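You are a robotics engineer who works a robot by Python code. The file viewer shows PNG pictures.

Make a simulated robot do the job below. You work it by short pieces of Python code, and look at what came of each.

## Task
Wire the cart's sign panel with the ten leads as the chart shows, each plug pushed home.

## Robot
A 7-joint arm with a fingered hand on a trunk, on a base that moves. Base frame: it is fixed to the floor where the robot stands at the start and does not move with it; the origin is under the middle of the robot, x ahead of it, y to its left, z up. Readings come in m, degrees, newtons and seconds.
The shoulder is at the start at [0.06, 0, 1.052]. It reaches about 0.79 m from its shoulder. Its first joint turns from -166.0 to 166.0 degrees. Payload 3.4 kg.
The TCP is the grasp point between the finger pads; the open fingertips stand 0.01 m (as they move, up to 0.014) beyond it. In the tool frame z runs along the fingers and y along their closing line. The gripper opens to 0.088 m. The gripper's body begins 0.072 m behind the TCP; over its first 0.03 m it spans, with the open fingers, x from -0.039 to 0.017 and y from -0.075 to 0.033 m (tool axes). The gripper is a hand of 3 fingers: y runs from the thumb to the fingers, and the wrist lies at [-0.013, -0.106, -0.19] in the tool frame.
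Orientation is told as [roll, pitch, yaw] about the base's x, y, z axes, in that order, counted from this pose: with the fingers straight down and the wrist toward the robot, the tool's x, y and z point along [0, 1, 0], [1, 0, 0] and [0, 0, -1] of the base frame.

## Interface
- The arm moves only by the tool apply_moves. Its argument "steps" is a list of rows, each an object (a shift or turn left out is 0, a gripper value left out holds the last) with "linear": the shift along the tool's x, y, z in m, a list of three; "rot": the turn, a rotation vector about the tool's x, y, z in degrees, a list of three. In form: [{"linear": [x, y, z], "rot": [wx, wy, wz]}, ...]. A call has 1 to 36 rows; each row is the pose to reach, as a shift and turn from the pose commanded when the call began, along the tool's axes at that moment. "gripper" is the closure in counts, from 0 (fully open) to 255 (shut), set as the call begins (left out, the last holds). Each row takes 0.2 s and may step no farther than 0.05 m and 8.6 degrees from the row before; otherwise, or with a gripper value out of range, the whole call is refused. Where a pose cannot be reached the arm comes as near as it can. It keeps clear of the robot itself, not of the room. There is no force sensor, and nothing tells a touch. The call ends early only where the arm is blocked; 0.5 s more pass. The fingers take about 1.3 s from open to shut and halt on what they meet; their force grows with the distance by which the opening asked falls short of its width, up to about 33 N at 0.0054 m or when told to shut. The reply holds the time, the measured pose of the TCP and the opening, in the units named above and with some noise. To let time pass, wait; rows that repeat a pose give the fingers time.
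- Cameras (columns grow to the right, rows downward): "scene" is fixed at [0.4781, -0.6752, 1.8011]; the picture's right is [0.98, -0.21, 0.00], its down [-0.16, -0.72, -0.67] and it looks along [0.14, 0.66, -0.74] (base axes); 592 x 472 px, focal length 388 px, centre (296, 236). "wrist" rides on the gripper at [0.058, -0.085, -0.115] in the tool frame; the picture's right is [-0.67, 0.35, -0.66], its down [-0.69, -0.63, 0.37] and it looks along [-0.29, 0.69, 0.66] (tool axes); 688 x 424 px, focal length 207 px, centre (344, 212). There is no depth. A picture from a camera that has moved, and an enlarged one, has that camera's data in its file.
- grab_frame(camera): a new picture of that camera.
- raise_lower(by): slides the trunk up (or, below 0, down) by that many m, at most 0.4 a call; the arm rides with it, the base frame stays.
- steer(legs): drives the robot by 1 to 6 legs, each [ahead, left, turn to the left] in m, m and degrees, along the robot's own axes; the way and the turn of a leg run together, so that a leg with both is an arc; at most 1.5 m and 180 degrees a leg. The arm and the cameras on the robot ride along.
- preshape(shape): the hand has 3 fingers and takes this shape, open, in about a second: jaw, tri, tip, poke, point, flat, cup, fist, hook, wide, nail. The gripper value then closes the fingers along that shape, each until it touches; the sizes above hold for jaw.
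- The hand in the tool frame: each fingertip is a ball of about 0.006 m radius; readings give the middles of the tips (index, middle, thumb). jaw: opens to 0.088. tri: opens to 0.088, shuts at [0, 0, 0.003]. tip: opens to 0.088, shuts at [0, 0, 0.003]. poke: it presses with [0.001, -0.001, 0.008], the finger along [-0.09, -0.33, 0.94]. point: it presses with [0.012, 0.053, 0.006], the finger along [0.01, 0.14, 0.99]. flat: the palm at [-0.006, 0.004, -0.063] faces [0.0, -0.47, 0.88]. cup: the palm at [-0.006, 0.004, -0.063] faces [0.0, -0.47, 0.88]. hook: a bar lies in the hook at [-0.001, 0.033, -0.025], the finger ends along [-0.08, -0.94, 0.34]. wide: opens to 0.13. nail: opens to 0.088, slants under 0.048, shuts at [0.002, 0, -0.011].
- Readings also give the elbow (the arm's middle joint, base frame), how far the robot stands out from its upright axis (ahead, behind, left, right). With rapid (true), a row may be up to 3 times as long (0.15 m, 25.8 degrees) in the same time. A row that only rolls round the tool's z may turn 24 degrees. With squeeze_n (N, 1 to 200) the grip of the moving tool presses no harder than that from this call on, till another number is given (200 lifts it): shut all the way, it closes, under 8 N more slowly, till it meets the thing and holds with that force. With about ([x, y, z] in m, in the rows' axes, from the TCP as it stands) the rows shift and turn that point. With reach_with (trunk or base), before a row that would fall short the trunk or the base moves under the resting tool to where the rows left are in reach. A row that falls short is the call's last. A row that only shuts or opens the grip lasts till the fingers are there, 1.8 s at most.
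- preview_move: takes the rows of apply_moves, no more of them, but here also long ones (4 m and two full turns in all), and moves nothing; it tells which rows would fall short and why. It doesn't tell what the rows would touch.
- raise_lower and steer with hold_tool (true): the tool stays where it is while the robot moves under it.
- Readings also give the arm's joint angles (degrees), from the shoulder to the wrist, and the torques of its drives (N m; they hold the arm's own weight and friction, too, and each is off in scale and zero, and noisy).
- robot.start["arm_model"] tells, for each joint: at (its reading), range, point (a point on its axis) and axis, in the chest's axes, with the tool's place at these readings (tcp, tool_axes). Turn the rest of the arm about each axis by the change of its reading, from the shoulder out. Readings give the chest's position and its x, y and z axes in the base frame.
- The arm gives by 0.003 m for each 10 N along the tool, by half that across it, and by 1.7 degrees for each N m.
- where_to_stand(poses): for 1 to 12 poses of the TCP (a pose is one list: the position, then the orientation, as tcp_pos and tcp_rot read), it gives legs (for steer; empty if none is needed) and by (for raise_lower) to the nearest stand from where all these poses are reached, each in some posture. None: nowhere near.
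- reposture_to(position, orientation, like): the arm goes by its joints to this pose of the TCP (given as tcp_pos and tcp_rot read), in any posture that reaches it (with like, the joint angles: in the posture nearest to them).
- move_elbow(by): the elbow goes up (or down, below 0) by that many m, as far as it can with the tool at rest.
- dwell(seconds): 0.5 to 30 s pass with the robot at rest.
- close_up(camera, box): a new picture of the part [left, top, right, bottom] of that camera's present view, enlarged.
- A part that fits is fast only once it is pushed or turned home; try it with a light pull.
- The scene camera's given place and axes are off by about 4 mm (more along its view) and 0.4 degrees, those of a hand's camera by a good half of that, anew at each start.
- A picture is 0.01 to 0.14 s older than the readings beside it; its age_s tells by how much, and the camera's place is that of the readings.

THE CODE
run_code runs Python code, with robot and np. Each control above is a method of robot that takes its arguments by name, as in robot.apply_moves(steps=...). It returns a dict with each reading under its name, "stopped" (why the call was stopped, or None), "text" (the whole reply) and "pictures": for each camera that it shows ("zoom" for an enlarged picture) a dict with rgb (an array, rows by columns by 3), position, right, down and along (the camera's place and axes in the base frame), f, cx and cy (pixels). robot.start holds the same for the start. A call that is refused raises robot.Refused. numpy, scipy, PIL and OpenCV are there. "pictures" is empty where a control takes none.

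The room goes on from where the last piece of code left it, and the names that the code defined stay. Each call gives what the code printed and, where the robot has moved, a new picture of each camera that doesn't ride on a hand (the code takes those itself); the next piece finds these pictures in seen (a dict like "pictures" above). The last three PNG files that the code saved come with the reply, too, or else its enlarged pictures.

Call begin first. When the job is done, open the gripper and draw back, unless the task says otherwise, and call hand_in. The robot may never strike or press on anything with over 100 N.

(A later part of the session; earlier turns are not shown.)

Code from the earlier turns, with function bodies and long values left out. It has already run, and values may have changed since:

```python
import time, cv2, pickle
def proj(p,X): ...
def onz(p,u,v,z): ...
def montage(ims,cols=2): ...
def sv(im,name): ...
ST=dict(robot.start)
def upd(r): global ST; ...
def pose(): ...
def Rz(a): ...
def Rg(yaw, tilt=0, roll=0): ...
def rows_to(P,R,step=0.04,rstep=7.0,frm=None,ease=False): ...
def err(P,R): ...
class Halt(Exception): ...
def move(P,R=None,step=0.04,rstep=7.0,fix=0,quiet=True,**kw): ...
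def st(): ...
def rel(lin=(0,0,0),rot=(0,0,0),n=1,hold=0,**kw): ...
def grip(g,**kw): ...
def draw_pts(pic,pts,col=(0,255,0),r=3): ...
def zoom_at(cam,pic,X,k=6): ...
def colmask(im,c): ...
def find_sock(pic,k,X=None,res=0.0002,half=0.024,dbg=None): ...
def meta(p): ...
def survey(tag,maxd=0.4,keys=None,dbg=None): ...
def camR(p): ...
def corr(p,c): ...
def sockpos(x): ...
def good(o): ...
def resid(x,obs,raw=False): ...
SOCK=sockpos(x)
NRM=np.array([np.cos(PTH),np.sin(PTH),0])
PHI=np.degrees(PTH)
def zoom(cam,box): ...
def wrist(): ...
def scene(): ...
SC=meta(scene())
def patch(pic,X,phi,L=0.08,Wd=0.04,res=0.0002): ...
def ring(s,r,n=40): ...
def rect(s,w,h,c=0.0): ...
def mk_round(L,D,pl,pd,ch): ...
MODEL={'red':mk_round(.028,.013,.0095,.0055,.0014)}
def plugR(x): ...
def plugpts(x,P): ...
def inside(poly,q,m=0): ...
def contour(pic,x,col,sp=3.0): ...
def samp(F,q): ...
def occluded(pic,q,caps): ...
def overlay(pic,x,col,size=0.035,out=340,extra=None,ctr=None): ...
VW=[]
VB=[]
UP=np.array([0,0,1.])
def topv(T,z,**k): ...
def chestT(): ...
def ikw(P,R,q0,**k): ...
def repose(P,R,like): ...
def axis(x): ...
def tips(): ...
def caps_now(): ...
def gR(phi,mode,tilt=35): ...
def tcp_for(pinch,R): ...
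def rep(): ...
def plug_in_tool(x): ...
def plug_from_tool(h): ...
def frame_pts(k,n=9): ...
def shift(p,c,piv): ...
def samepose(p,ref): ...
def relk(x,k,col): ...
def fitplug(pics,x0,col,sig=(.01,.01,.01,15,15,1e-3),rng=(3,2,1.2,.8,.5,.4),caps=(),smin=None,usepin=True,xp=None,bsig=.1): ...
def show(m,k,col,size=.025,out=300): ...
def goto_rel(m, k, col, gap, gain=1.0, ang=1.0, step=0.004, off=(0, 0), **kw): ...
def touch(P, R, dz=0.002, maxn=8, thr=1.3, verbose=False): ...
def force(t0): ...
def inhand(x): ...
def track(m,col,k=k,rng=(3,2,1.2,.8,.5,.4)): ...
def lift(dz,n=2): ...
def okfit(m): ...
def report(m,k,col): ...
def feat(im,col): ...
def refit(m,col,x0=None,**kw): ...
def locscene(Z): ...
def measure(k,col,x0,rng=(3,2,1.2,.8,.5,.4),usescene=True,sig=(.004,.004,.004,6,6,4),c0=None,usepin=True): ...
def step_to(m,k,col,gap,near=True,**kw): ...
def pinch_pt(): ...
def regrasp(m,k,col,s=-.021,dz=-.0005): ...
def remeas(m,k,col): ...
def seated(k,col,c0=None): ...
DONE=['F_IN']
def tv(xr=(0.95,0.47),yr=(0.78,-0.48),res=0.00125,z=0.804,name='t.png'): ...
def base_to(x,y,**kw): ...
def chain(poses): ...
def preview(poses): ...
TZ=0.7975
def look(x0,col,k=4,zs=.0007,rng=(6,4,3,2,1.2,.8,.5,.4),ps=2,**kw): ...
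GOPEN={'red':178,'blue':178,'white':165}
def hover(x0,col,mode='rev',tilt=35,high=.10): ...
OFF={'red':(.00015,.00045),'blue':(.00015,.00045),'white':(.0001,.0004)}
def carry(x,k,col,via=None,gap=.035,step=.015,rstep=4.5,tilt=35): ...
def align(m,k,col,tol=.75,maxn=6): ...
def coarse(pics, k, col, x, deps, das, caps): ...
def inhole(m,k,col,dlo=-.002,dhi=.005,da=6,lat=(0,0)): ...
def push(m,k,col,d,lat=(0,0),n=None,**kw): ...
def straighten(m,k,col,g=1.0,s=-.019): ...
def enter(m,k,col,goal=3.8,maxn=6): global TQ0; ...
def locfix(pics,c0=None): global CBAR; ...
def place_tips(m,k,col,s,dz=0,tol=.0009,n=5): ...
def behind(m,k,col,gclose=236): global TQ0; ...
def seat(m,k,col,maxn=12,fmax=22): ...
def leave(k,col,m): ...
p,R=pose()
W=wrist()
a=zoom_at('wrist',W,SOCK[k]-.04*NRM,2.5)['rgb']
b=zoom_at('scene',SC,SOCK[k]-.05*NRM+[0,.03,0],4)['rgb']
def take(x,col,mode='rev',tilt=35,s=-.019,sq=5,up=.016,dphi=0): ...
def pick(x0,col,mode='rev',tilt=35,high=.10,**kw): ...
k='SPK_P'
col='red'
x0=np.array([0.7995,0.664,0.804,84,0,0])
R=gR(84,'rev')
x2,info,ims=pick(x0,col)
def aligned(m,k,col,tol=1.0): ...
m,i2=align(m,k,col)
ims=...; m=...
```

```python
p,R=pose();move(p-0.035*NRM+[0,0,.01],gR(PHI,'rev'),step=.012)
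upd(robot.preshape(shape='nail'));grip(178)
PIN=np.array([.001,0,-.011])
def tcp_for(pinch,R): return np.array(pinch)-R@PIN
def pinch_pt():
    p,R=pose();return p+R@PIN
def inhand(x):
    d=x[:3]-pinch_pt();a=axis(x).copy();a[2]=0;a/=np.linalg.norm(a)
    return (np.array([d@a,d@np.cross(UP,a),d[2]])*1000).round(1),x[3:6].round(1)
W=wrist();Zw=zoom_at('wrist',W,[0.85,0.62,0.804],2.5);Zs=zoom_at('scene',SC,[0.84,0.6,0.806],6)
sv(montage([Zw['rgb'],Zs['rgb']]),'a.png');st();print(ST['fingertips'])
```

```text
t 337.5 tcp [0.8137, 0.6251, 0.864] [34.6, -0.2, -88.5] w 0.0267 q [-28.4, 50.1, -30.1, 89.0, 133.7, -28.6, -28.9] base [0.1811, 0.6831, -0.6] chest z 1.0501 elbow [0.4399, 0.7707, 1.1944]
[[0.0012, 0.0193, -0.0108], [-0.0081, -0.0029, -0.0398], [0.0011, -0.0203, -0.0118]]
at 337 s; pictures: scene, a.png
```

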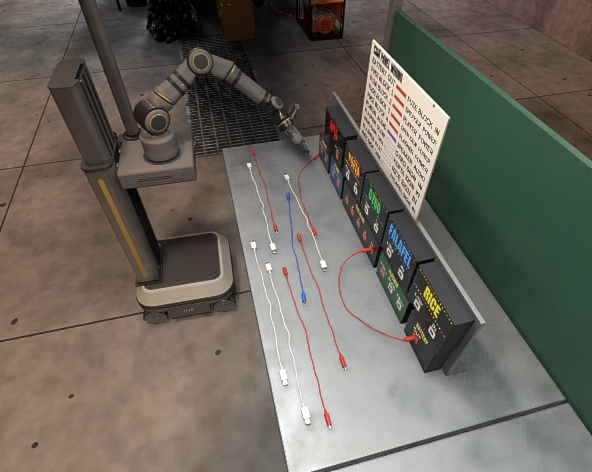

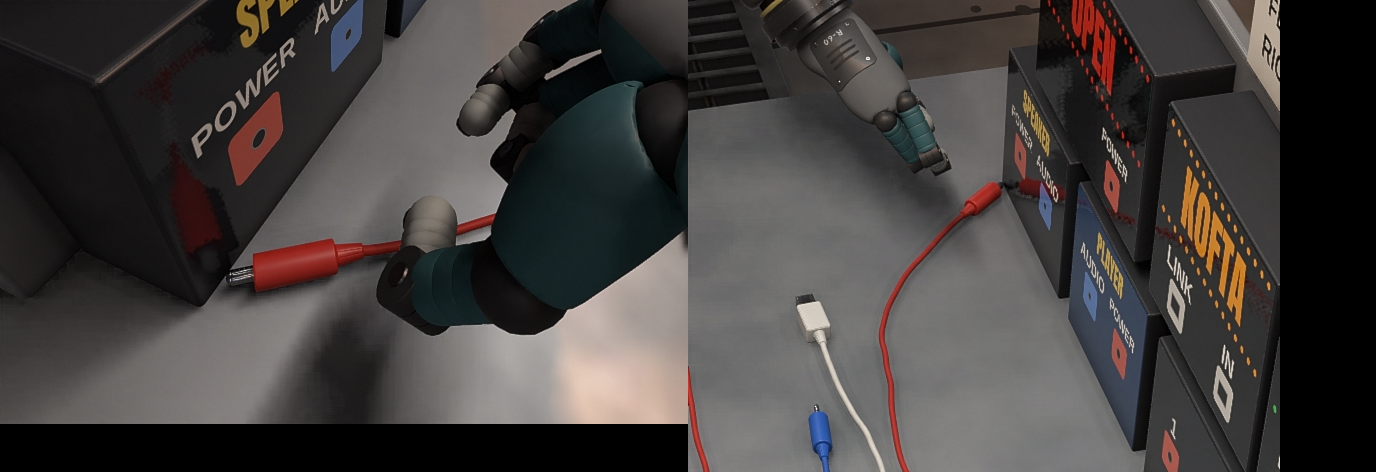

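```python
def caps_now():
    p,R=pose();f=np.array(ST['fingertips']);T=lambda v:p+R@np.array(v)
    if ST['shape']=='nail': return [(T(f[2]),T(f[2]+[0,-.020,.002]),.0075),(T(f[2]+[0,-.020,.002]),T(f[2]+[-.002,-.022,-.03]),.011)]
    return [(T(f[2]),T(f[2]+[0,-.016,-.006]),.0085),(T(f[2]+[0,-.016,-.006]),T(f[2]+[-.002,-.022,-.04]),.011)]
def guess(pic,front,rear,z=.804):
    c=onz(pic,*front,z);r=onz(pic,*rear,z);return np.r_[c,np.degrees(np.arctan2(*(c-r)[[1,0]])),0,0]
x0=guess(Zw,(255,273),(335,256));print(x0)
x,info,sd,Z=look(x0,col);print(x,info)
x[4]=0;pin=x[:3]-.020*axis(x);R=gR(x[3]-22,'rev')
move(tcp_for(pin+[0,0,.035],R),R)
x,info,sd,Z=look(x,col);print(x,info);x[4]=0;pin=x[:3]-.020*axis(x)
ok=touch(tcp_for([pin[0],pin[1],TZ+.0105],R),R,verbose=True)
x1,info,sd,Z1=look(x,col,5,zs=.001,rng=(3,2,1.2,.8,.5,.4));print('down',ok,ST['tcp_pos'],inhand(x1),info,ST['fingertips'])
sv(montage([overlay(Z1,x1,col,.04,450),overlay(zoom_at('scene',SC,x[:3],6),x1,None,.04,450)]),'a.png')
```

```text
[ 0.865   0.6544  0.804  39.6801  0.      0.    ]
[ 0.8652  0.6543  0.8036 39.3567 -0.6571 -0.    ] [(248, 291, -0.1)]
[ 0.8646  0.6546  0.8038 39.364  -0.8699 -0.    ] [(118, 150, -0.02)]
   [0.8537, 0.6434, 0.8011] [0.8105 0.8115] [ 0.7 -0.1 -0.1]
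   [0.855, 0.6427, 0.7998] [0.8092 0.8102] [ 1.6 -0.6  0.2]
   [0.8547, 0.6439, 0.798] [0.8074 0.8084] [-0.5 -1.   3.3]
down True [0.8547, 0.6439, 0.798] (array([18.5, -0.6, -3.7]), array([34.6, -0.5, -0. ])) [(190, 280, 0.07)] [[0.0012, 0.0193, -0.0108], [-0.0076, -0.0031, -0.0401], [0.0011, -0.0203, -0.0118]]
at 343 s; pictures: scene, a.png
```

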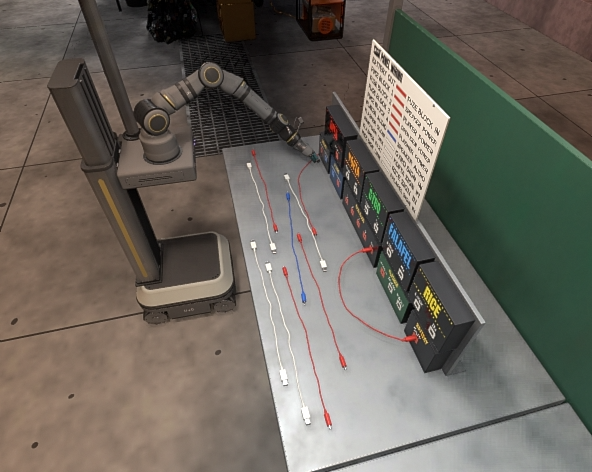

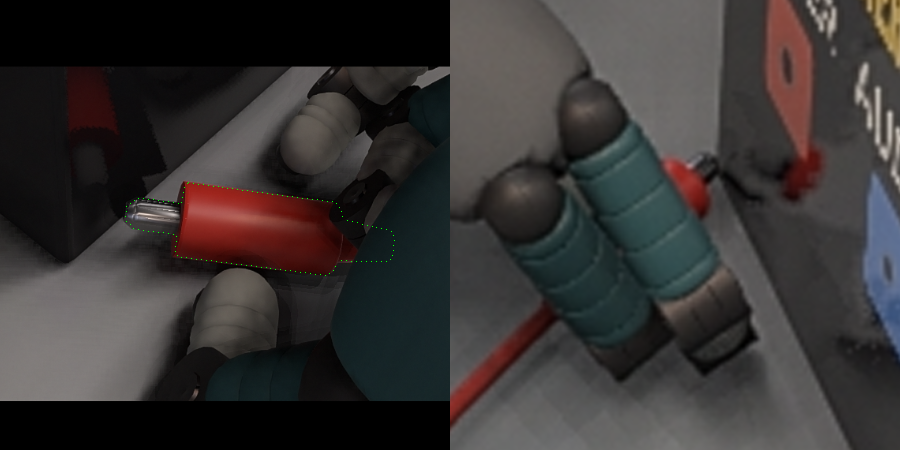

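```python
grip(255,squeeze_n=5);rel(hold=3)
x1,info,sd,Z1=look(x1,col,5,zs=.002,ps=5,rng=(5,4,3,2,1.2,.8,.5,.4));print(inhand(x1),info,ST['fingertips'],ST['gripper_width']);HP=plug_in_tool(x1)
ims=[overlay(Z1,x1,col,.03,300)]
rel(pose()[1].T@(np.array([0,0,.014])-0.006*NRM),n=3);rel(pose()[1].T@(-0.03*NRM),n=4)
m=measure(k,col,plug_from_tool(HP),rng=(5,3,2,1.2,.8,.5,.4),sig=(.004,.004,.004,8,8,5));report(m,k,col);ims+=show(m,k,col,.03)
for i in range(2):
    upd(robot.dwell(seconds=8));m=track(m,col,k);report(m,k,col)
ims+=show(m,k,col,.03)[:1];print(ST['fingertips'],ST['gripper_width'],ST['tcp_rot'])
sv(montage(ims,4),'a.png')
```

```text
(array([18.7,  1.2, -1.1]), array([30.8,  3.8, -0. ])) [(178, 243, 0.03)] [[0.0031, 0.0095, -0.0111], [-0.0065, -0.0028, -0.0456], [0.0024, -0.014, -0.0116]] 0.0094
t 347.5 rel [-35.3  26.8 -23.2  27.2   7.5   0. ] [(149, 152), (24, 60)] loc 209 inhand [18.7  2.8  3. ]
t 355.5 rel [-36.   27.5 -23.8  29.4   6.8   0. ] [(148, 154), (36, 60)] loc 212 inhand [18.3  2.6  2.5]
t 363.5 rel [-35.2  27.  -24.   28.7   8.    0. ] [(146, 151), (29, 60)] loc 213 inhand [18.7  2.1  2.2]
[[0.0017, 0.0087, -0.0098], [-0.0068, -0.0028, -0.0447], [0.0017, -0.0127, -0.0107]] 0.0084 [35.0, 0.2, -72.9]
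at 364 s; pictures: scene, a.png
```

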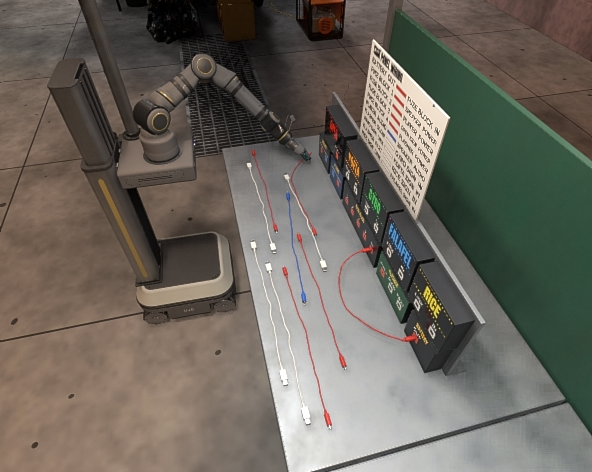

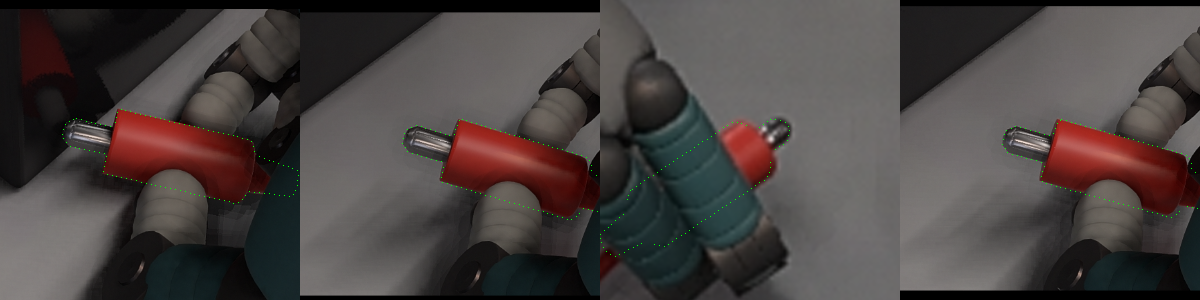

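```python
def laydown(x,col,pos,phi,mode='rev',via=None):
    # pos: where the pinch is to be; keeps the hand's tilt
    p,R=pose();dR=Rz(phi-x[3]);Rn=dR@R;z=max(pinch_pt()[2],TZ+.03)
    for Pv,Rv in (via or []): move(Pv,Rv,step=.02,rstep=5)
    move(tcp_for([pos[0],pos[1],z],Rn),Rn,step=.015,rstep=4.5)
    HP_=None
    move(tcp_for([pos[0],pos[1],TZ+.0115],Rn),Rn,step=.006)
    pp=pinch_pt();grip(GOPEN[col]);rel(hold=1)
    move(pose()[0]+[0,0,.035],step=.012)
    a=np.array([np.cos(np.radians(phi)),np.sin(np.radians(phi)),0])
    return np.r_[pp[:2]+.019*a[:2],TZ+MODEL[col]['H']/2,phi,0,0]
x0=laydown(m['xr'],col,[0.80,0.635],5)
def take(x,col,mode='rev',tilt=40,s=-.019,sq=5,up=.016,dphi=0):
    x=x.copy();x[4]=0;pin=x[:3]+s*axis(x);R=gR(x[3]+dphi,mode,tilt)
    P=tcp_for([pin[0],pin[1],TZ+(.0105 if tilt>15 else .0075)],R)
    ok=touch(P,R)
    x1,info,sd,Z1=look(x,col,5,zs=.001,rng=(3,2,1.2,.8,.5,.4));print('down',ok,pinch_pt()[2].round(4),inhand(x1),info)
    grip(255,squeeze_n=sq);rel(hold=3)
    x1,info,sd,Z1=look(x1,col,5,zs=.002,ps=5,rng=(5,4,3,2,1.2,.8,.5,.4));HP=plug_in_tool(x1)
    lift(up,4)
    x2,info,sd,Z2=look(plug_from_tool(HP),col,5,zs=.002,ps=5,rng=(4,3,2,1.2,.8,.5,.4));print('lifted',inhand(x2),info,ST['gripper_width'])
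    return x2,info,[overlay(Z1,x1,col,.03,300),overlay(Z2,x2,col,.03,300)]
x2,info,ims=pick(x0,col,tilt=40,high=0)
m=measure(k,col,x2,rng=(4,3,2,1.2,.8,.5,.4),sig=(.004,.004,.004,8,8,5));report(m,k,col);ims+=show(m,k,col,.03)[1:]
sv(montage(ims,4),'a.png');st()
```

```text
look [ 0.8224  0.6556  0.8038 34.1324 -1.5966 -0.    ] [(222, 261, -0.05)]
down True 0.8067 (array([21.3,  7.2, -2.4]), array([37.4, -1.8, -0. ])) [(167, 247, -0.06)]
lifted (array([22.1,  6.6, -0.2]), array([37.1, -1.3, -0.1])) [(169, 242, -0.07)] 0.0082
t 379.6 rel [-45.6  38.4 -30.6  34.8  -1.4  -0. ] [(144, 148), (6, 53)] loc 194 inhand [21.5  8.   1.5]
t 379.6 tcp [0.8125, 0.6477, 0.8088] [40.1, -0.2, -56.2] w 0.0082 q [-51.7, 88.9, -71.3, 101.3, 143.2, 35.7, -13.0] base [0.1811, 0.6831, -0.6] chest z 1.0526 elbow [0.4261, 0.8683, 1.047]
at 380 s; pictures: scene, a.png
```

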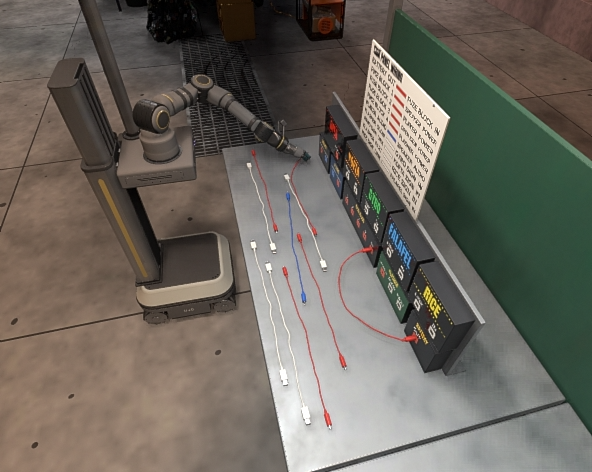

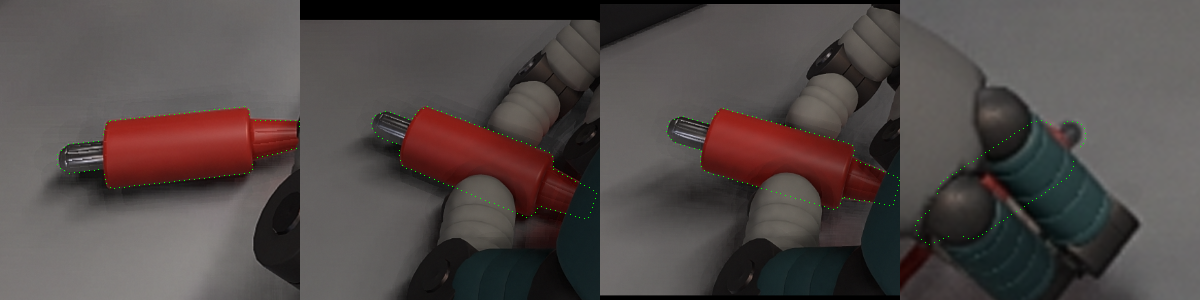

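```python
def carry(x,k,col,via=None,gap=.035,step=.015,rstep=4.5,tilt=38):
    HP=plug_in_tool(x);R=gR(PHI,'rev',tilt);p,_=pose()
    P=SOCK[k]-(gap+MODEL[col]['pl'])*NRM-R@HP[0]
    if pinch_pt()[2]<.835: move(p+[0,0,.84-pinch_pt()[2]],step=.012)
    for Pv,Rv in (via or []): move(Pv,Rv,step=step,rstep=rstep)
    move(P,R,step=step,rstep=rstep)
    m=measure(k,col,plug_from_tool(HP),rng=(6,4,3,2,1.2,.8,.5,.4),sig=(.005,.005,.005,8,8,5));report(m,k,col)
    return m
m=carry(x2,k,col);ims=show(m,k,col,.03,400);st();print(ST['fingertips'])
sv(montage(ims),'a.png')
```

```text
t 382.7 rel [-36.8   1.1  -0.5   5.1   0.9  -0. ] [(151, 155), (45, 68)] loc 175 inhand [21.4  6.6  1.2]
t 382.7 tcp [0.8128, 0.6211, 0.8375] [38.1, 0.3, -88.0] w 0.0082 q [-54.1, 87.3, -75.8, 91.1, 67.3, 27.1, 78.6] base [0.1811, 0.6831, -0.6] chest z 1.0524 elbow [0.4191, 0.8749, 1.0565]
[[0.0034, 0.0051, -0.01], [-0.0065, -0.0035, -0.045], [0.0015, -0.0165, -0.0122]]
at 383 s; pictures: scene, a.png
```

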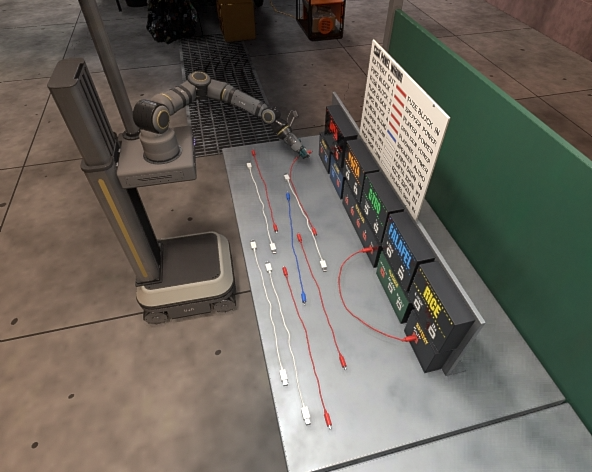

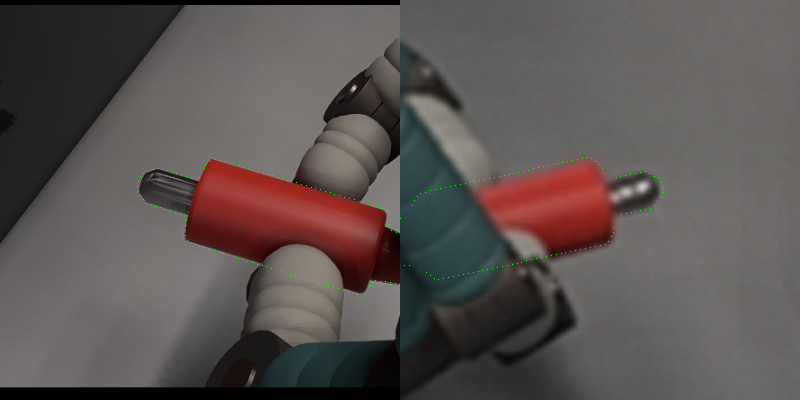

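```python
def camgap(m,k,col):
    # room between the wrist camera's lens and the panel once the plug is home
    return (SOCK[k]-m['Zw']['position'])@NRM-(SOCK[k]-m['x'][:3])@NRM
m,ims=align(m,k,col);print('camgap',camgap(m,k,col))
if aligned(m,k,col): m=enter(m,k,col);ims+=show(m,k,col)
sv(montage(ims[2:],4),'a.png');st()
```

```text
t 383.9 rel [-20.2   1.3   1.3   1.5   0.9  -0. ] [(141, 153), (29, 69)] loc 172 inhand [21.8  5.9 -0.3]
t 384.8 rel [-9.7 -0.7 -0.4  0.9  0.5 -0. ] [(98, 101), (23, 42)] loc 171 inhand [20.7  4.5  2.2]
t 385.8 rel [-3.2 -0.4  0.2  1.   0.5 -0. ] [(97, 101), (24, 42)] loc 159 inhand [22.2  7.1  0.9]
t 386.4 rel [-1.9  0.3  0.4  0.9  0.7 -0. ] [(98, 100), (20, 42)] loc 163 inhand [21.7  8.3  0.6]
camgap 0.02816554424331963
t 388.1 in [ 1.5  0.2  0.8  2.6  4.3 -0. ] [(113, 174), (35, 123)] inhand [21.4  6.5 -0.4] F [-2. -2. -1.]
t 389.0 in [ 2.1  0.1  0.7 -0.   0.8 -0. ] [(120, 168), (36, 123)] inhand [19.7  4.6 -1.5] F [-3. -0. -0.]
t 389.8 in [ 2.9  0.2  0.7 -0.   0.3 -0. ] [(111, 147), (33, 123)] inhand [19.2  5.4 -3.4] F [-5. -0.  0.]
t 390.3 in [ 3.8  0.   0.8  0.1 -0.1 -0. ] [(131, 191), (31, 122)] inhand [20.7  4.6 -0.8] F [-6. -0. -0.]
t 390.3 tcp [0.8549, 0.6246, 0.8417] [36.8, 0.4, -93.0] w 0.0053 q [-45.7, 94.2, -83.4, 71.7, 59.2, 40.7, 96.1] base [0.1811, 0.6831, -0.6] chest z 1.0521 elbow [0.4487, 0.8438, 1.0293]
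at 390 s; pictures: scene, a.png
```

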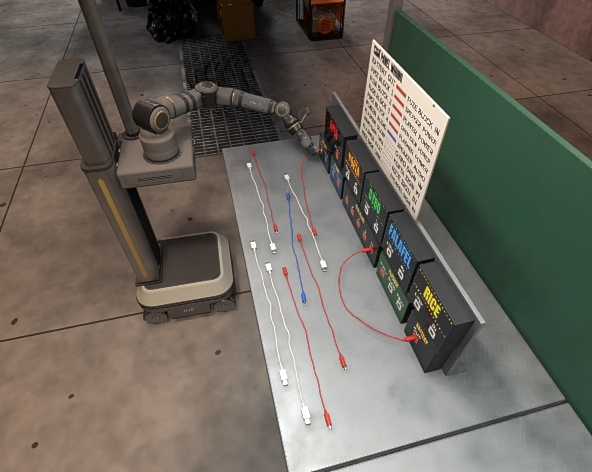

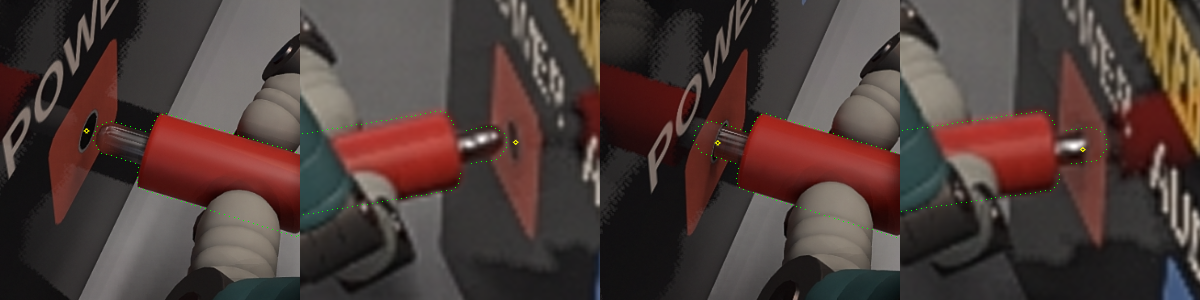

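```python
m=push(m,k,col,0,gripper=255,squeeze_n=12,n=1);ims=show(m,k,col);print(ST['fingertips'][::2])
for i in range(7):
    r=relk(m['x'],k,col);big=max(abs(r[3]),abs(r[4]))
    if big>6 or r[0]>9.0 or inhand(m['xr'])[0][0]<14 or not okfit(m): break
    m=push(m,k,col,.0005 if big>3.5 else .002 if big>2 else .003,straighten(m,k,col,.8))
ims+=show(m,k,col);sv(montage(ims,4),'a.png');print(ST['fingertips'][::2])
```

```text
t 391.0 in [ 4.  -0.   0.7  0.5 -1.3 -0. ] [(117, 166), (31, 121)] inhand [20.6  4.1 -0.7] F [-5.  0. -0.]
[[0.0043, 0.006, -0.01], [0.0021, -0.0141, -0.0107]]
t 391.7 in [ 5.2  0.4  1.   2.   1.  -0. ] [(99, 129), (38, 122)] inhand [17.5  5.5 -3.2] F [-12.   1.   0.]
t 392.4 in [ 6.8  0.2  0.8  0.9  1.  -0. ] [(103, 146), (33, 122)] inhand [19.4  5.2 -0.6] F [-9.  0. -0.]
t 393.0 in [ 9.3  0.5  1.2  0.9  3.3 -0. ] [(92, 138), (33, 124)] inhand [16.7  4.2 -1.3] F [-9. -1.  0.]
[[0.0043, 0.006, -0.01], [0.003, -0.0151, -0.0125]]
at 393 s; pictures: scene, a.png
```

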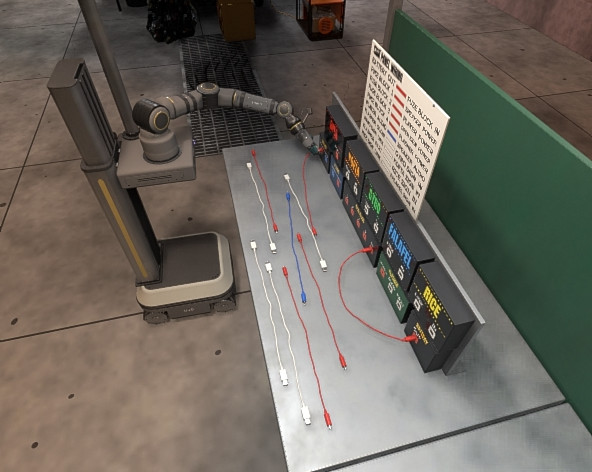

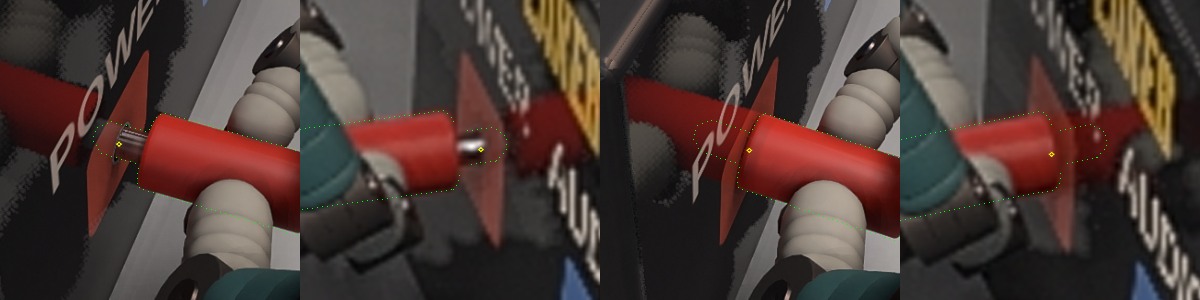

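```python
def leave(k,col,m):
    rel(pose()[1].T@(-0.003*NRM),n=1);grip(GOPEN[col]-4,squeeze_n=5);rel(hold=1)
    rel(pose()[1].T@(-0.004*NRM+0.016*UP),n=4);rel(pose()[1].T@(-0.022*NRM+0.004*UP),n=3)
    m=inhole(m,k,col,-.003,.003,4.5)
    return m,[overlay(m[z],m['x'],None,.028,300,ctr=SOCK[k]-.012*NRM) for z in('Zw','Zs')]
m=push(m,k,col,.003,straighten(m,k,col,.8))
m,ims=leave(k,col,m)
DONE.append(k)
p,R=pose();move(p-0.05*NRM+0.10*UP,R);move([0.70,0.62,1.08],Rg(-70,-25));st()
sv(montage(ims,2),'a.png');tv(yr=(0.78,-0.1),res=.001);
```

```text
t 393.7 in [ 9.7  0.4  1.2  1.1  2.3 -0. ] [(92, 146), (29, 123)] inhand [18.7  4.6 -0. ] F [-12.  -1.  -1.]
t 398.7 in [ 9.6  0.3  0.9  0.2  0.8 -0. ] [(143, 152), (79, 123)] inhand [ 41.2   3.9 -21. ] F [ 1. -1. -1.]
t 401.2 tcp [0.7019, 0.6216, 1.0784] [24.9, -0.3, -70.4] w 0.0284 q [-75.8, 51.3, -105.9, 108.6, 46.3, 46.5, 40.7] base [0.1811, 0.6831, -0.6] chest z 1.0511 elbow [0.3209, 0.8649, 1.2213]
at 401 s; pictures: scene, a.png, t.png
```

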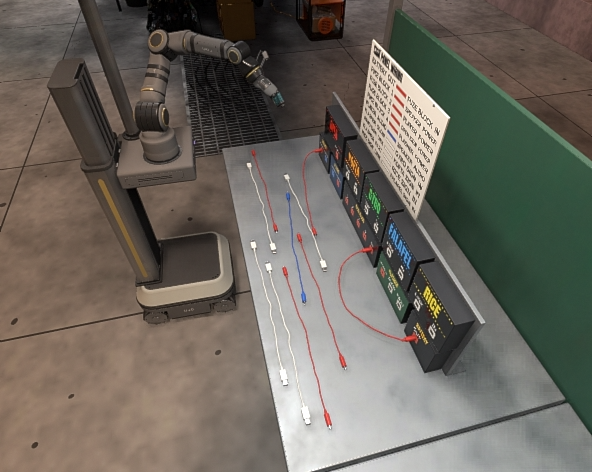

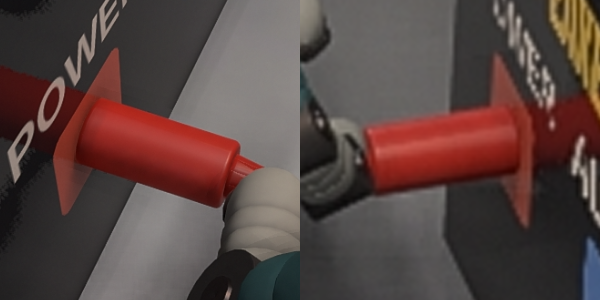

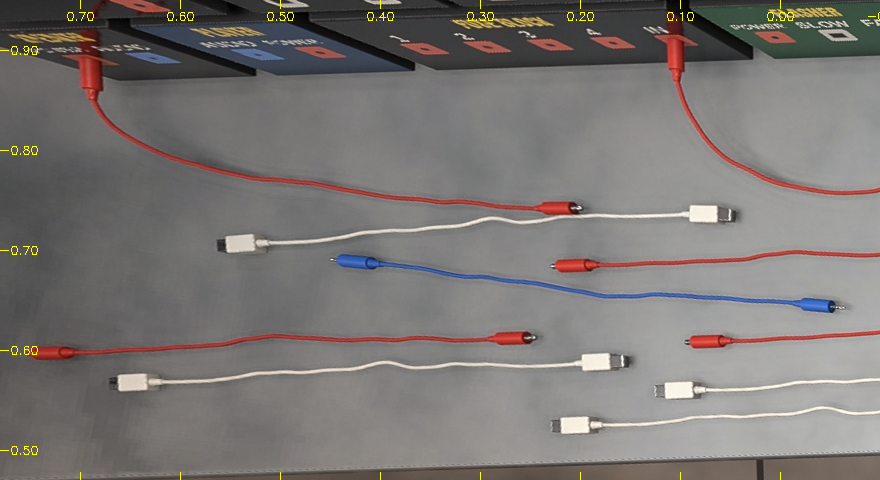

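```python
def mk_box(L,Wd,H,pl,pw,ph,c=.0013,ch=.0012):
    body=np.vstack([rect(0,Wd-2*c,H-2*c,1e-4),rect(-c*.3,Wd-.6*c,H-.6*c,c*.7),rect(-c,Wd,H,c),rect(-L+c,Wd,H,c),rect(-L+c*.3,Wd-.6*c,H-.6*c,c*.7),rect(-L,Wd-2*c,H-2*c,1e-4)])
    return dict(L=L,H=H,Wd=Wd,pl=pl,parts=[body,np.vstack([rect(0,pw,ph,.0004),rect(pl-.002,pw,ph,.0004),rect(pl,pw-2*ch,ph-2*ch,.0003)]),np.vstack([ring(-L,.0038),ring(-L-.010,.0027)])])
def score(views,x0,col,z):
    s=0;xs=[]
    for v in views:
        x0=x0.copy();x0[2]=z
        x,info,sd=fitplug([v],x0,col,sig=(.01,.01,.0005,10,1,1 if col=='white' else 1e-3),rng=(3,2,1.2,.8,.5,.4),bsig=.05);s+=info[0][0]/info[0][1];xs.append(x)
    return s/len(views),xs
xw=np.array([0.7365,0.0605,0.803,-88,0,0])
best=dict(L=.027,Wd=.0165,H=.0115,pl=.0135,pw=.012,ph=.008)
for par,vals in (('H',(.010,.011,.012,.013)),('L',(.026,.027,.028)),('Wd',(.016,.0165,.017)),('pl',(.012,.013,.014)),('ph',(.007,.008,.009)),('H',(.0105,.011,.0115,.012,.0125))):
    sc=[]
    for v in vals:
        b=dict(best);b[par]=v;MODEL['white']=mk_box(**b);sc.append(score(VW,xw,'white',TZ+b['H']/2)[0])
    best[par]=vals[int(np.argmax(sc))];print(par,np.round(sc,2),best[par])
MODEL['white']=mk_box(**best);s,xs=score(VW,xw,'white',TZ+best['H']/2);print(s,np.array(xs))
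ims=[overlay(v,x,'white',.03,400) for v,x in zip(VW,xs)]
xb_=np.array([0.645,-0.051,0.8035,-95,0,0]);bb=dict(L=.028,D=.012,pl=.014,pd=.0035,ch=.001)
for par,vals in (('D',(.0115,.012,.0125,.013)),('L',(.027,.028,.029)),('pl',(.012,.013,.014,.015))):
    sc=[]
    for v in vals:
        b=dict(bb);b[par]=v;MODEL['blue']=mk_round(**b);sc.append(score(VB,xb_,'blue',TZ+b['D']/2)[0])
    bb[par]=vals[int(np.argmax(sc))];print(par,np.round(sc,2),bb[par])
MODEL['blue']=mk_round(**bb);s,xs=score(VB,xb_,'blue',TZ+bb['D']/2);print(s,np.array(xs))
ims+=[overlay(v,x,'blue',.03,400) for v,x in zip(VB,xs)]
sv(montage(ims,3),'a.png')
```

```text
H [0.67 0.68 0.82 0.74] 0.012
L [0.75 0.82 0.77] 0.027
Wd [0.73 0.82 0.78] 0.0165
pl [0.77 0.82 0.81] 0.013
ph [0.83 0.82 0.77] 0.007
H [0.76 0.82 0.84 0.83 0.83] 0.0115
0.837960811048103 [[  0.7393   0.0603   0.8046 -85.6415  -0.4878   0.2846]
 [  0.7404   0.0602   0.8037 -86.0628   0.2482  -1.6382]
 [  0.7408   0.0622   0.8043 -86.2005  -0.049   -0.1255]]
D [0.49 0.62 0.79 0.82] 0.013
L [0.78 0.82 0.87] 0.029
pl [0.87 0.88 0.87 0.84] 0.013
0.8751737270382202 [[  0.6433  -0.0507   0.8031 -95.7388   0.5368  -0.    ]
 [  0.6439  -0.0509   0.8031 -95.5696  -0.1742  -0.    ]
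 [  0.6445  -0.0491   0.8033 -95.6631   1.3833  -0.    ]]
at 401 s; pictures: a.png
```

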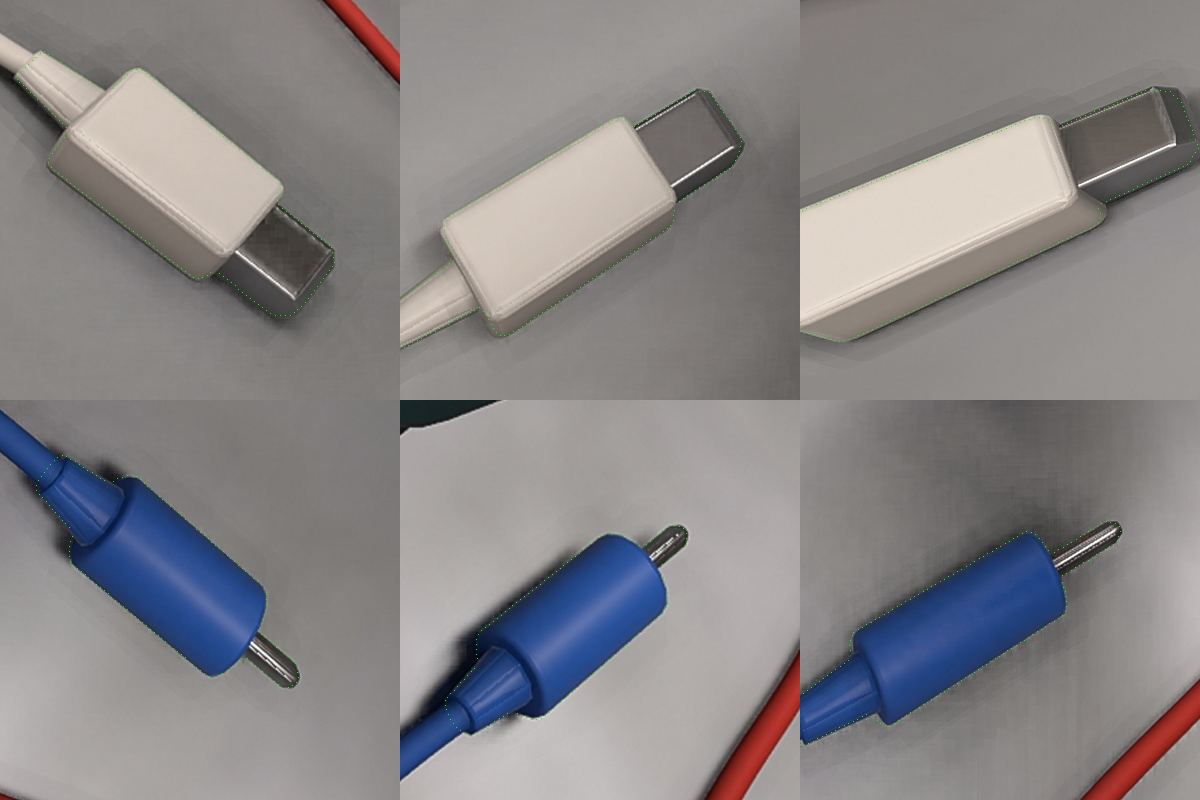

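```python
MODEL['blue']=mk_round(.0283,.0128,.0135,.0035,.001);MODEL['white']=mk_box(.027,.0165,.0115,.0133,.012,.0075)
def park(y,x=.21,like=None,R=None):
    # hand high and near the trunk, drive, then a fresh elbow-up posture
    p,Rc=pose()
    if p[2]<1.07: move([min(p[0],ST['robot x, y, heading'][0]+.53),p[1],1.10],Rc)
    base_to(x,y)
    if R is not None:
        bx,by,_=ST['robot x, y, heading'];P=np.array([bx+.47,by-.05,1.12])
        if np.linalg.norm(pose()[0]-P)>.06:
            try: move(P,pose()[1])
            except Halt: pass
        repose(P,R,like)
LK0=[0,0,0,105,0,35,0];LKR=[-10,0,-20,105,-45,50,110]
park(-0.12,R=Rg(0,0),like=LK0)
col='white';x0=np.array([0.74,0.061,TZ+.0058,-86,0,0])
x,info,Z=hover(x0,col,'nor',10);sv(overlay(Z,x,col,.04,400),'a.png');st()
```

```text
t 409.9 tcp [0.6818, -0.1725, 1.1195] [0.0, -0.1, 0.0] w 0.0284 q [4.4, -8.2, -6.4, 105.1, 8.1, 46.8, -14.9] base [0.2119, -0.1226, -0.4] chest z 1.0518 elbow [0.268, -0.1273, 1.3155]
look [  0.7354   0.0605   0.8035 -88.7223  -4.7751   1.0316] [(238, 308, 0.15)]
t 413.3 tcp [0.7398, 0.0608, 0.8385] [-10.1, -0.1, 3.9] w 0.0305 q [-31.1, 36.1, -2.7, 103.1, -67.3, 22.7, 81.3] base [0.2119, -0.1226, -0.4] chest z 1.0518 elbow [0.4296, -0.0335, 1.2419]
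at 413 s; pictures: scene, a.png
```

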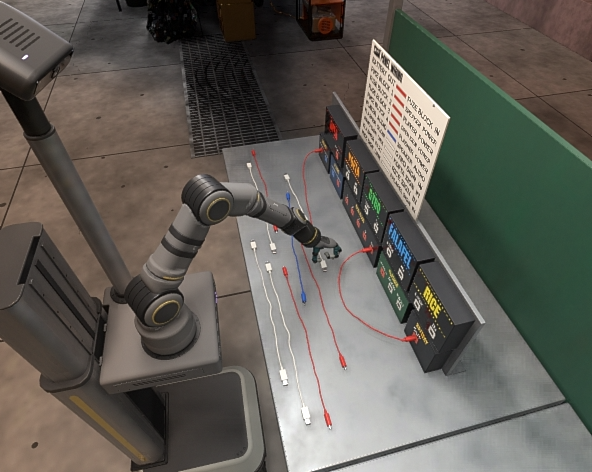

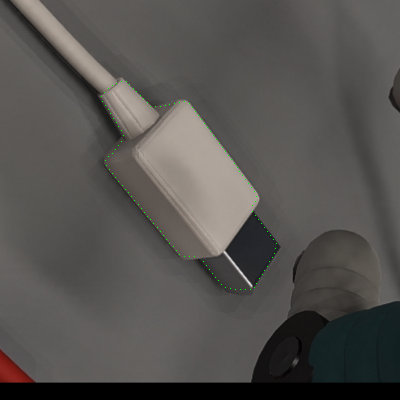

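```python
def take_blind(x,col,tilt=10,s=-.014,sq=6,up=.02,dphi=0,mode='nor'):
    x=x.copy();x[4]=0;pin=x[:3]+s*axis(x);R=gR(x[3]+dphi,mode,tilt)
    ok=touch(tcp_for([pin[0],pin[1],TZ+.008],R),R);print('down',ok,pinch_pt()[2].round(4))
    grip(255,squeeze_n=sq);rel(hold=3);lift(up,4);f=np.array(ST['fingertips']);print('held gap',(f[0,1]-f[2,1]).round(4),ST['gripper_width'])
    W=wrist();return zoom_at('wrist',W,pinch_pt(),4)['rgb']
x[4]=0;x[3]=-87
a=take_blind(x,col);
R=pose()[1];z=TZ+.03
move(tcp_for([0.735,-0.26,z],R),R,step=.02)
R2_=gR(-50,'nor',10);move(tcp_for([0.745,-0.33,z],R2_),R2_,step=.015,rstep=5)
R2_=gR(-15,'nor',10);move(tcp_for([0.775,-0.345,z],R2_),R2_,step=.015,rstep=5)
move(tcp_for([0.775,-0.345,TZ+.009],R2_),R2_,step=.006);grip(GOPEN[col]);rel(hold=2);move(pose()[0]+[0,0,.04],step=.012)
move([0.70,-0.25,1.1],gR(-60,'nor',0));st()
sv(a,'a.png');tv(yr=(0.4,-0.48),res=.001);
```

```text
down True 0.8075
held gap 0.0264 0.0138
t 437.2 tcp [0.6998, -0.2497, 1.1011] [0.0, 0.1, 29.7] w 0.0305 q [22.1, 10.0, -7.6, 88.4, -143.9, -65.3, 110.0] base [0.2119, -0.1226, -0.4] chest z 1.0499 elbow [0.3438, -0.1572, 1.3021]
at 437 s; pictures: scene, a.png, t.png
```

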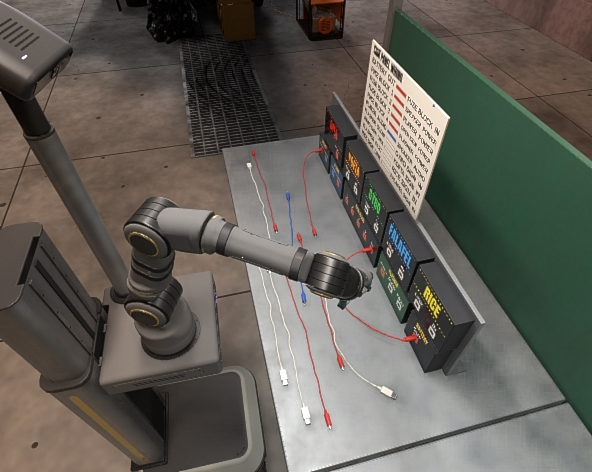

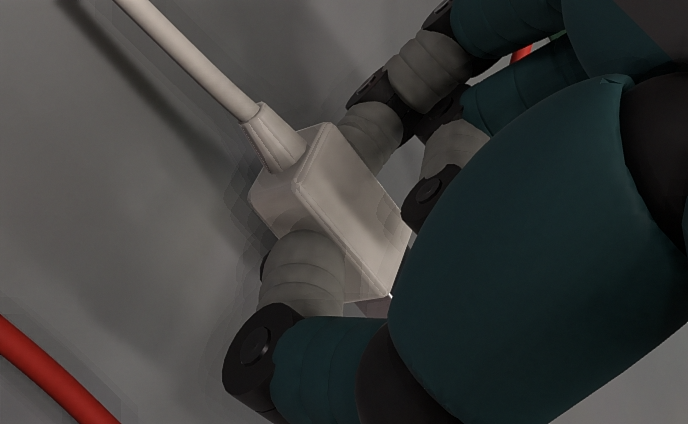

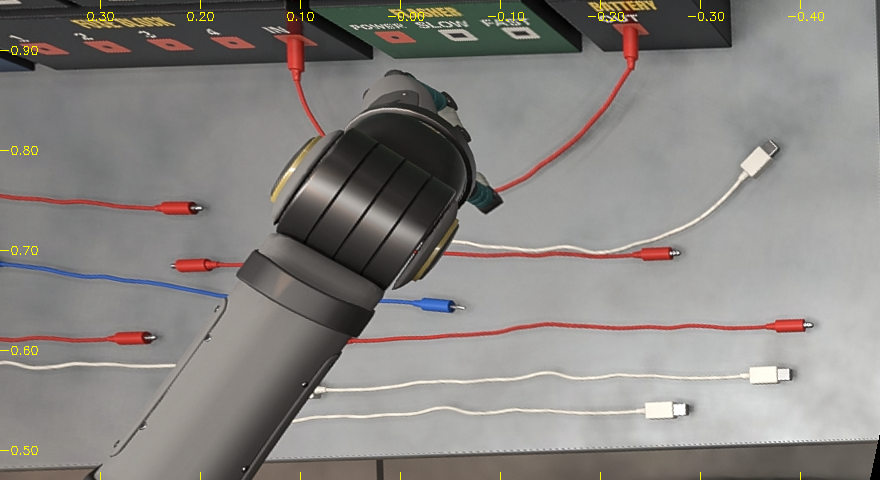

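```python
def look(x0,col,k=4,zs=.0007,rng=(6,4,3,2,1.2,.8,.5,.4),ps=1,**kw):
    W=wrist();Z=zoom_at('wrist',W,plugpts(np.array(x0,float),np.array([[-.012,0,0]]))[0],k)
    x,info,sd=fitplug([Z],x0,col,sig=(.02,.02,zs,20,ps,ps*.7 if col=='white' else 1e-3),rng=rng,caps=caps_now(),bsig=.15,**kw)
    return x,info,sd,Z
base_to(0.22,-0.20)
repose(np.array([0.70,-0.28,1.12]),Rg(-90,-30),LKR)
k='RI_I';x0=np.array([0.797,-0.364,TZ+.0058,-42,0,0]);R=gR(-42,'rev')
print(preview([(x0[:3]+[0,0,.12],R),(x0[:3]-.018*axis(x0),R),(SOCK[k]-.05*NRM,gR(PHI,'rev')),(SOCK[k]-.02*NRM,gR(PHI,'rev'))]))
x2,info,ims=pick(x0,col,tilt=35,s=-.017,sq=8);sv(montage(ims,3),'a.png');st()
```

```text
t 441.9 tcp [0.7006, -0.2791, 1.12] [30.1, 0.0, -90.0] w 0.0305 q [-15.6, -6.8, -9.8, 109.6, -48.0, 61.1, 123.8] base [0.2205, -0.198, -0.4] chest z 1.0514 elbow [0.2843, -0.2028, 1.3105]
True
look [  0.7956  -0.3664   0.8039 -44.5574   0.5016  -0.1776] [(240, 286, 0.01)]
down True 0.8076 (array([18.6, -0.2, -1.6]), array([-46.7,  -0.9,  -0.3])) [(243, 329, 0.24)]
lifted (array([17.7,  5.5,  1.1]), array([-49. ,  -4.5,  -2.9])) [(214, 281, -0.01)] 0.0117
t 454.0 tcp [0.7876, -0.3601, 0.8108] [34.8, 0.2, -134.3] w 0.0117 q [-12.7, 63.0, -19.7, 72.0, -35.7, 60.7, 170.1] base [0.2205, -0.198, -0.4] chest z 1.0515 elbow [0.525, -0.1563, 1.142]
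at 454 s; pictures: scene, a.png
```

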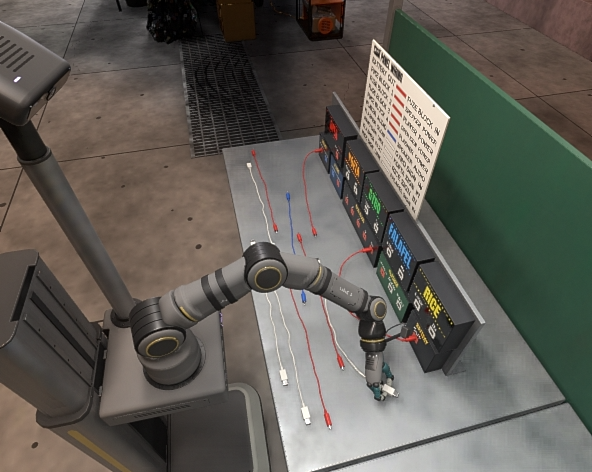

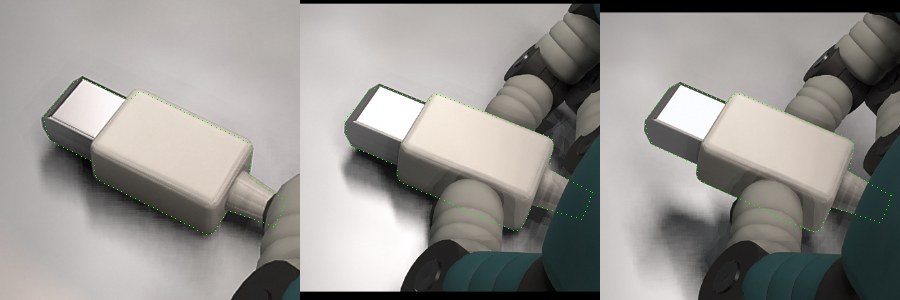

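```python
m=carry(x2,k,col,via=[(tcp_for([0.79,-0.33,0.90],gR(-20,'rev')),gR(-20,'rev'))],tilt=35,gap=.025);ims=show(m,k,col,.028,450);st();print(ST['fingertips'],m['sd'])
sv(montage(ims),'a.png')
```

```text
t 458.4 rel [-25.   -0.9   0.3  -3.7   0.9  -6.3] [(160, 179), (56, 157)] loc 122 inhand [18.9  4.8  2.4]
t 458.4 tcp [0.853, -0.2959, 0.9359] [35.2, -0.3, -88.0] w 0.0117 q [-17.2, 37.5, -21.0, 91.5, -53.6, 32.5, 144.8] base [0.2205, -0.198, -0.4] chest z 1.0515 elbow [0.4623, -0.1575, 1.2374]
[[0.0022, 0.0095, -0.0092], [-0.0072, -0.0016, -0.0486], [0.0038, -0.0151, -0.0108]] [0.0001 0.0001 0.0001 0.3215 0.4281 2.3634]
at 458 s; pictures: scene, a.png
```

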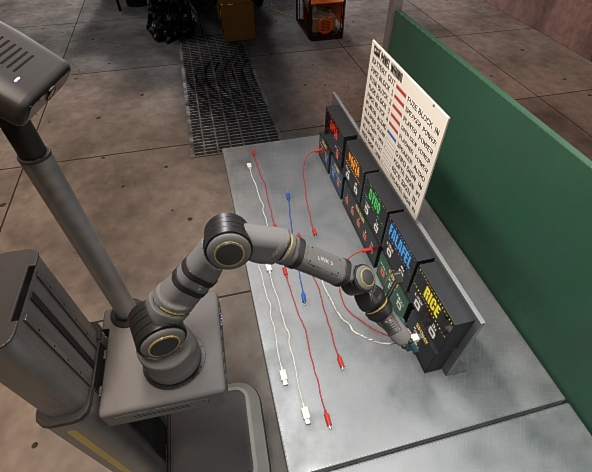

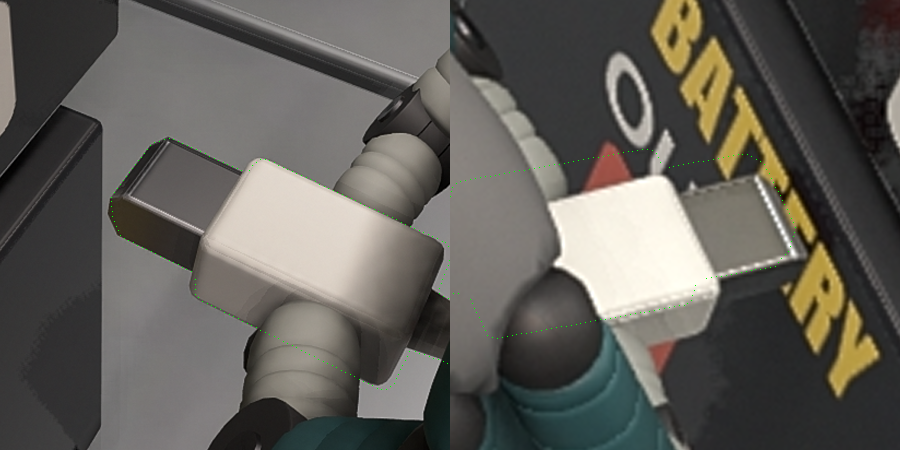

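```python
_contour0=contour
def contour(pic,x,col,sp=3.0):
    out=_contour0(pic,x,col,sp)
    if col!='white': return out
    M=MODEL[col];cam=plugR(x).T@(pic['position']-x[:3]);sg=np.sign(cam[1])
    if abs(cam[1])<M['Wd']/2+.02 or cam[2]<.02: return out
    ppm=pic['f']/((x[:3]-pic['position'])@pic['along'])/1000
    s=np.arange(-M['L']+.002,-.0015,sp/ppm/1000);P=np.c_[s,np.full(len(s),sg*(M['Wd']/2-.0004)),np.full(len(s),M['H']/2-.0004)]
    q=proj(pic,plugpts(x,P));t=q[-1]-q[0];t/=np.linalg.norm(t);n=np.array([t[1],-t[0]])
    n*=np.sign(n@(proj(pic,plugpts(x,P[:1]+[0,sg*.001,-.001]))[0]-q[0]))
    return [np.concatenate([a,b]) for a,b in zip(out,(P,q,np.tile(n,(len(s),1)),np.full(len(s),3)))]
def cfeat(p,col): 
    if col!='white': return feat(p['rgb'],col)
    g=p['rgb'].astype(np.float32);return np.log(g.mean(2)+25)*.9+np.clip((g[...,0]-g[...,2])/60,-.1,.3)*(g[...,2]>.7*g[...,0])
def raysearch(Zc,Zs,x,col,span):
    ppm=Zs['f']/((x[:3]-Zs['position'])@Zs['along'])/1000
    P,q,n,j=contour(Zs,x,col,1.);ok=((j==0)|(j==3))&(P[:,0]>-.010);P,n=P[ok],n[ok];F=cv2.GaussianBlur(cfeat(Zs,col),(0,0),.8);h=max(1.,ppm*.5)
    d=x[:3]-Zc['position'];d/=np.linalg.norm(d);best=(-9,0)
    for t in np.arange(-span,span+1e-6,.0004):
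        for u in (-.0006,0,.0006):
            y=x.copy();y[:3]+=t*d+u*NRM;q=proj(Zs,plugpts(y,P))[None]
            sc=np.clip(samp(F,q-n[None]*h)-samp(F,q+n[None]*h),-.1,.6).mean()-.05*(t/span)**2
            if sc>best[0]: best=(sc,t)
    y=x.copy();y[:3]+=best[1]*d;return y,best
def measure(k,col,x0,rng=(3,2,1.2,.8,.5,.4),usescene=True,sig=(.004,.004,.004,6,6,4),c0=None,usepin=True,span=None):
    W=wrist();Zw=samepose(zoom_at('wrist',W,x0[:3]-0.002*axis(x0),5),W);pics=[W,Zw]
    u,v=proj(Zw,SOCK[k])
    if not(60<u<628 and 60<v<364): pics.append(samepose(zoom_at('wrist',W,SOCK[k],3),W))
    c,piv,li=locfix(pics,c0);Zc=shift(Zw,c,piv);Zs,ssh,_=locscene(zoom_at('scene',SC,x0[:3]+.02*NRM,6))
    x0=x0.copy();x0[:3]=shift(dict(W,position=x0[:3]),c,piv)['position']
    sig=list(sig);caps=caps_now()
    if col!='white': sig[5]=1e-3;x0[5]=0
    x,info,sd=fitplug([Zc],x0,col,sig=sig,rng=rng,caps=caps,smin=[-.03],usepin=usepin)
    if usescene:
        x,b=raysearch(Zc,Zs,x,col,span or (.007 if sig[0]>.003 else .003))
        xp=x.copy();xp[3:]=x0[3:]
        x,info,sd=fitplug([Zc,Zs],x,col,sig=sig,rng=(1.0,.7,.5,.4),caps=caps,smin=[-.03,-.011],usepin=usepin,xp=xp)
    xr=x.copy();xr[:3]=x[:3]-(shift(dict(W,position=x[:3]),c,piv)['position']-x[:3])
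    return dict(x=x,xr=xr,info=info,sd=sd,c=c,li=li,Zw=Zc,Zs=Zs,W=W)
for i in range(2):
    m=measure(k,col,m['xr'],c0=m['c']);report(m,k,col);print(m['info'],m['sd'])
sv(montage(show(m,k,col,.028,450)),'a.png')
```

```text
t 458.4 rel [-24.1  -2.6  -2.   -0.7   4.5  -2.9] [(227, 249), (96, 176)] loc 121 inhand [20.   1.4 -0.8]
[(227, 249, 0.12), (96, 176, 0.24)] [0.0001 0.     0.0001 0.2604 0.346  0.4559]
t 458.4 rel [-24.1  -2.6  -2.   -0.7   4.5  -2.8] [(228, 249), (104, 176)] loc 123 inhand [20.   1.4 -0.8]
[(228, 249, 0.12), (104, 176, 0.26)] [0.0001 0.     0.0001 0.2642 0.352  0.4577]
at 458 s; pictures: a.png
```

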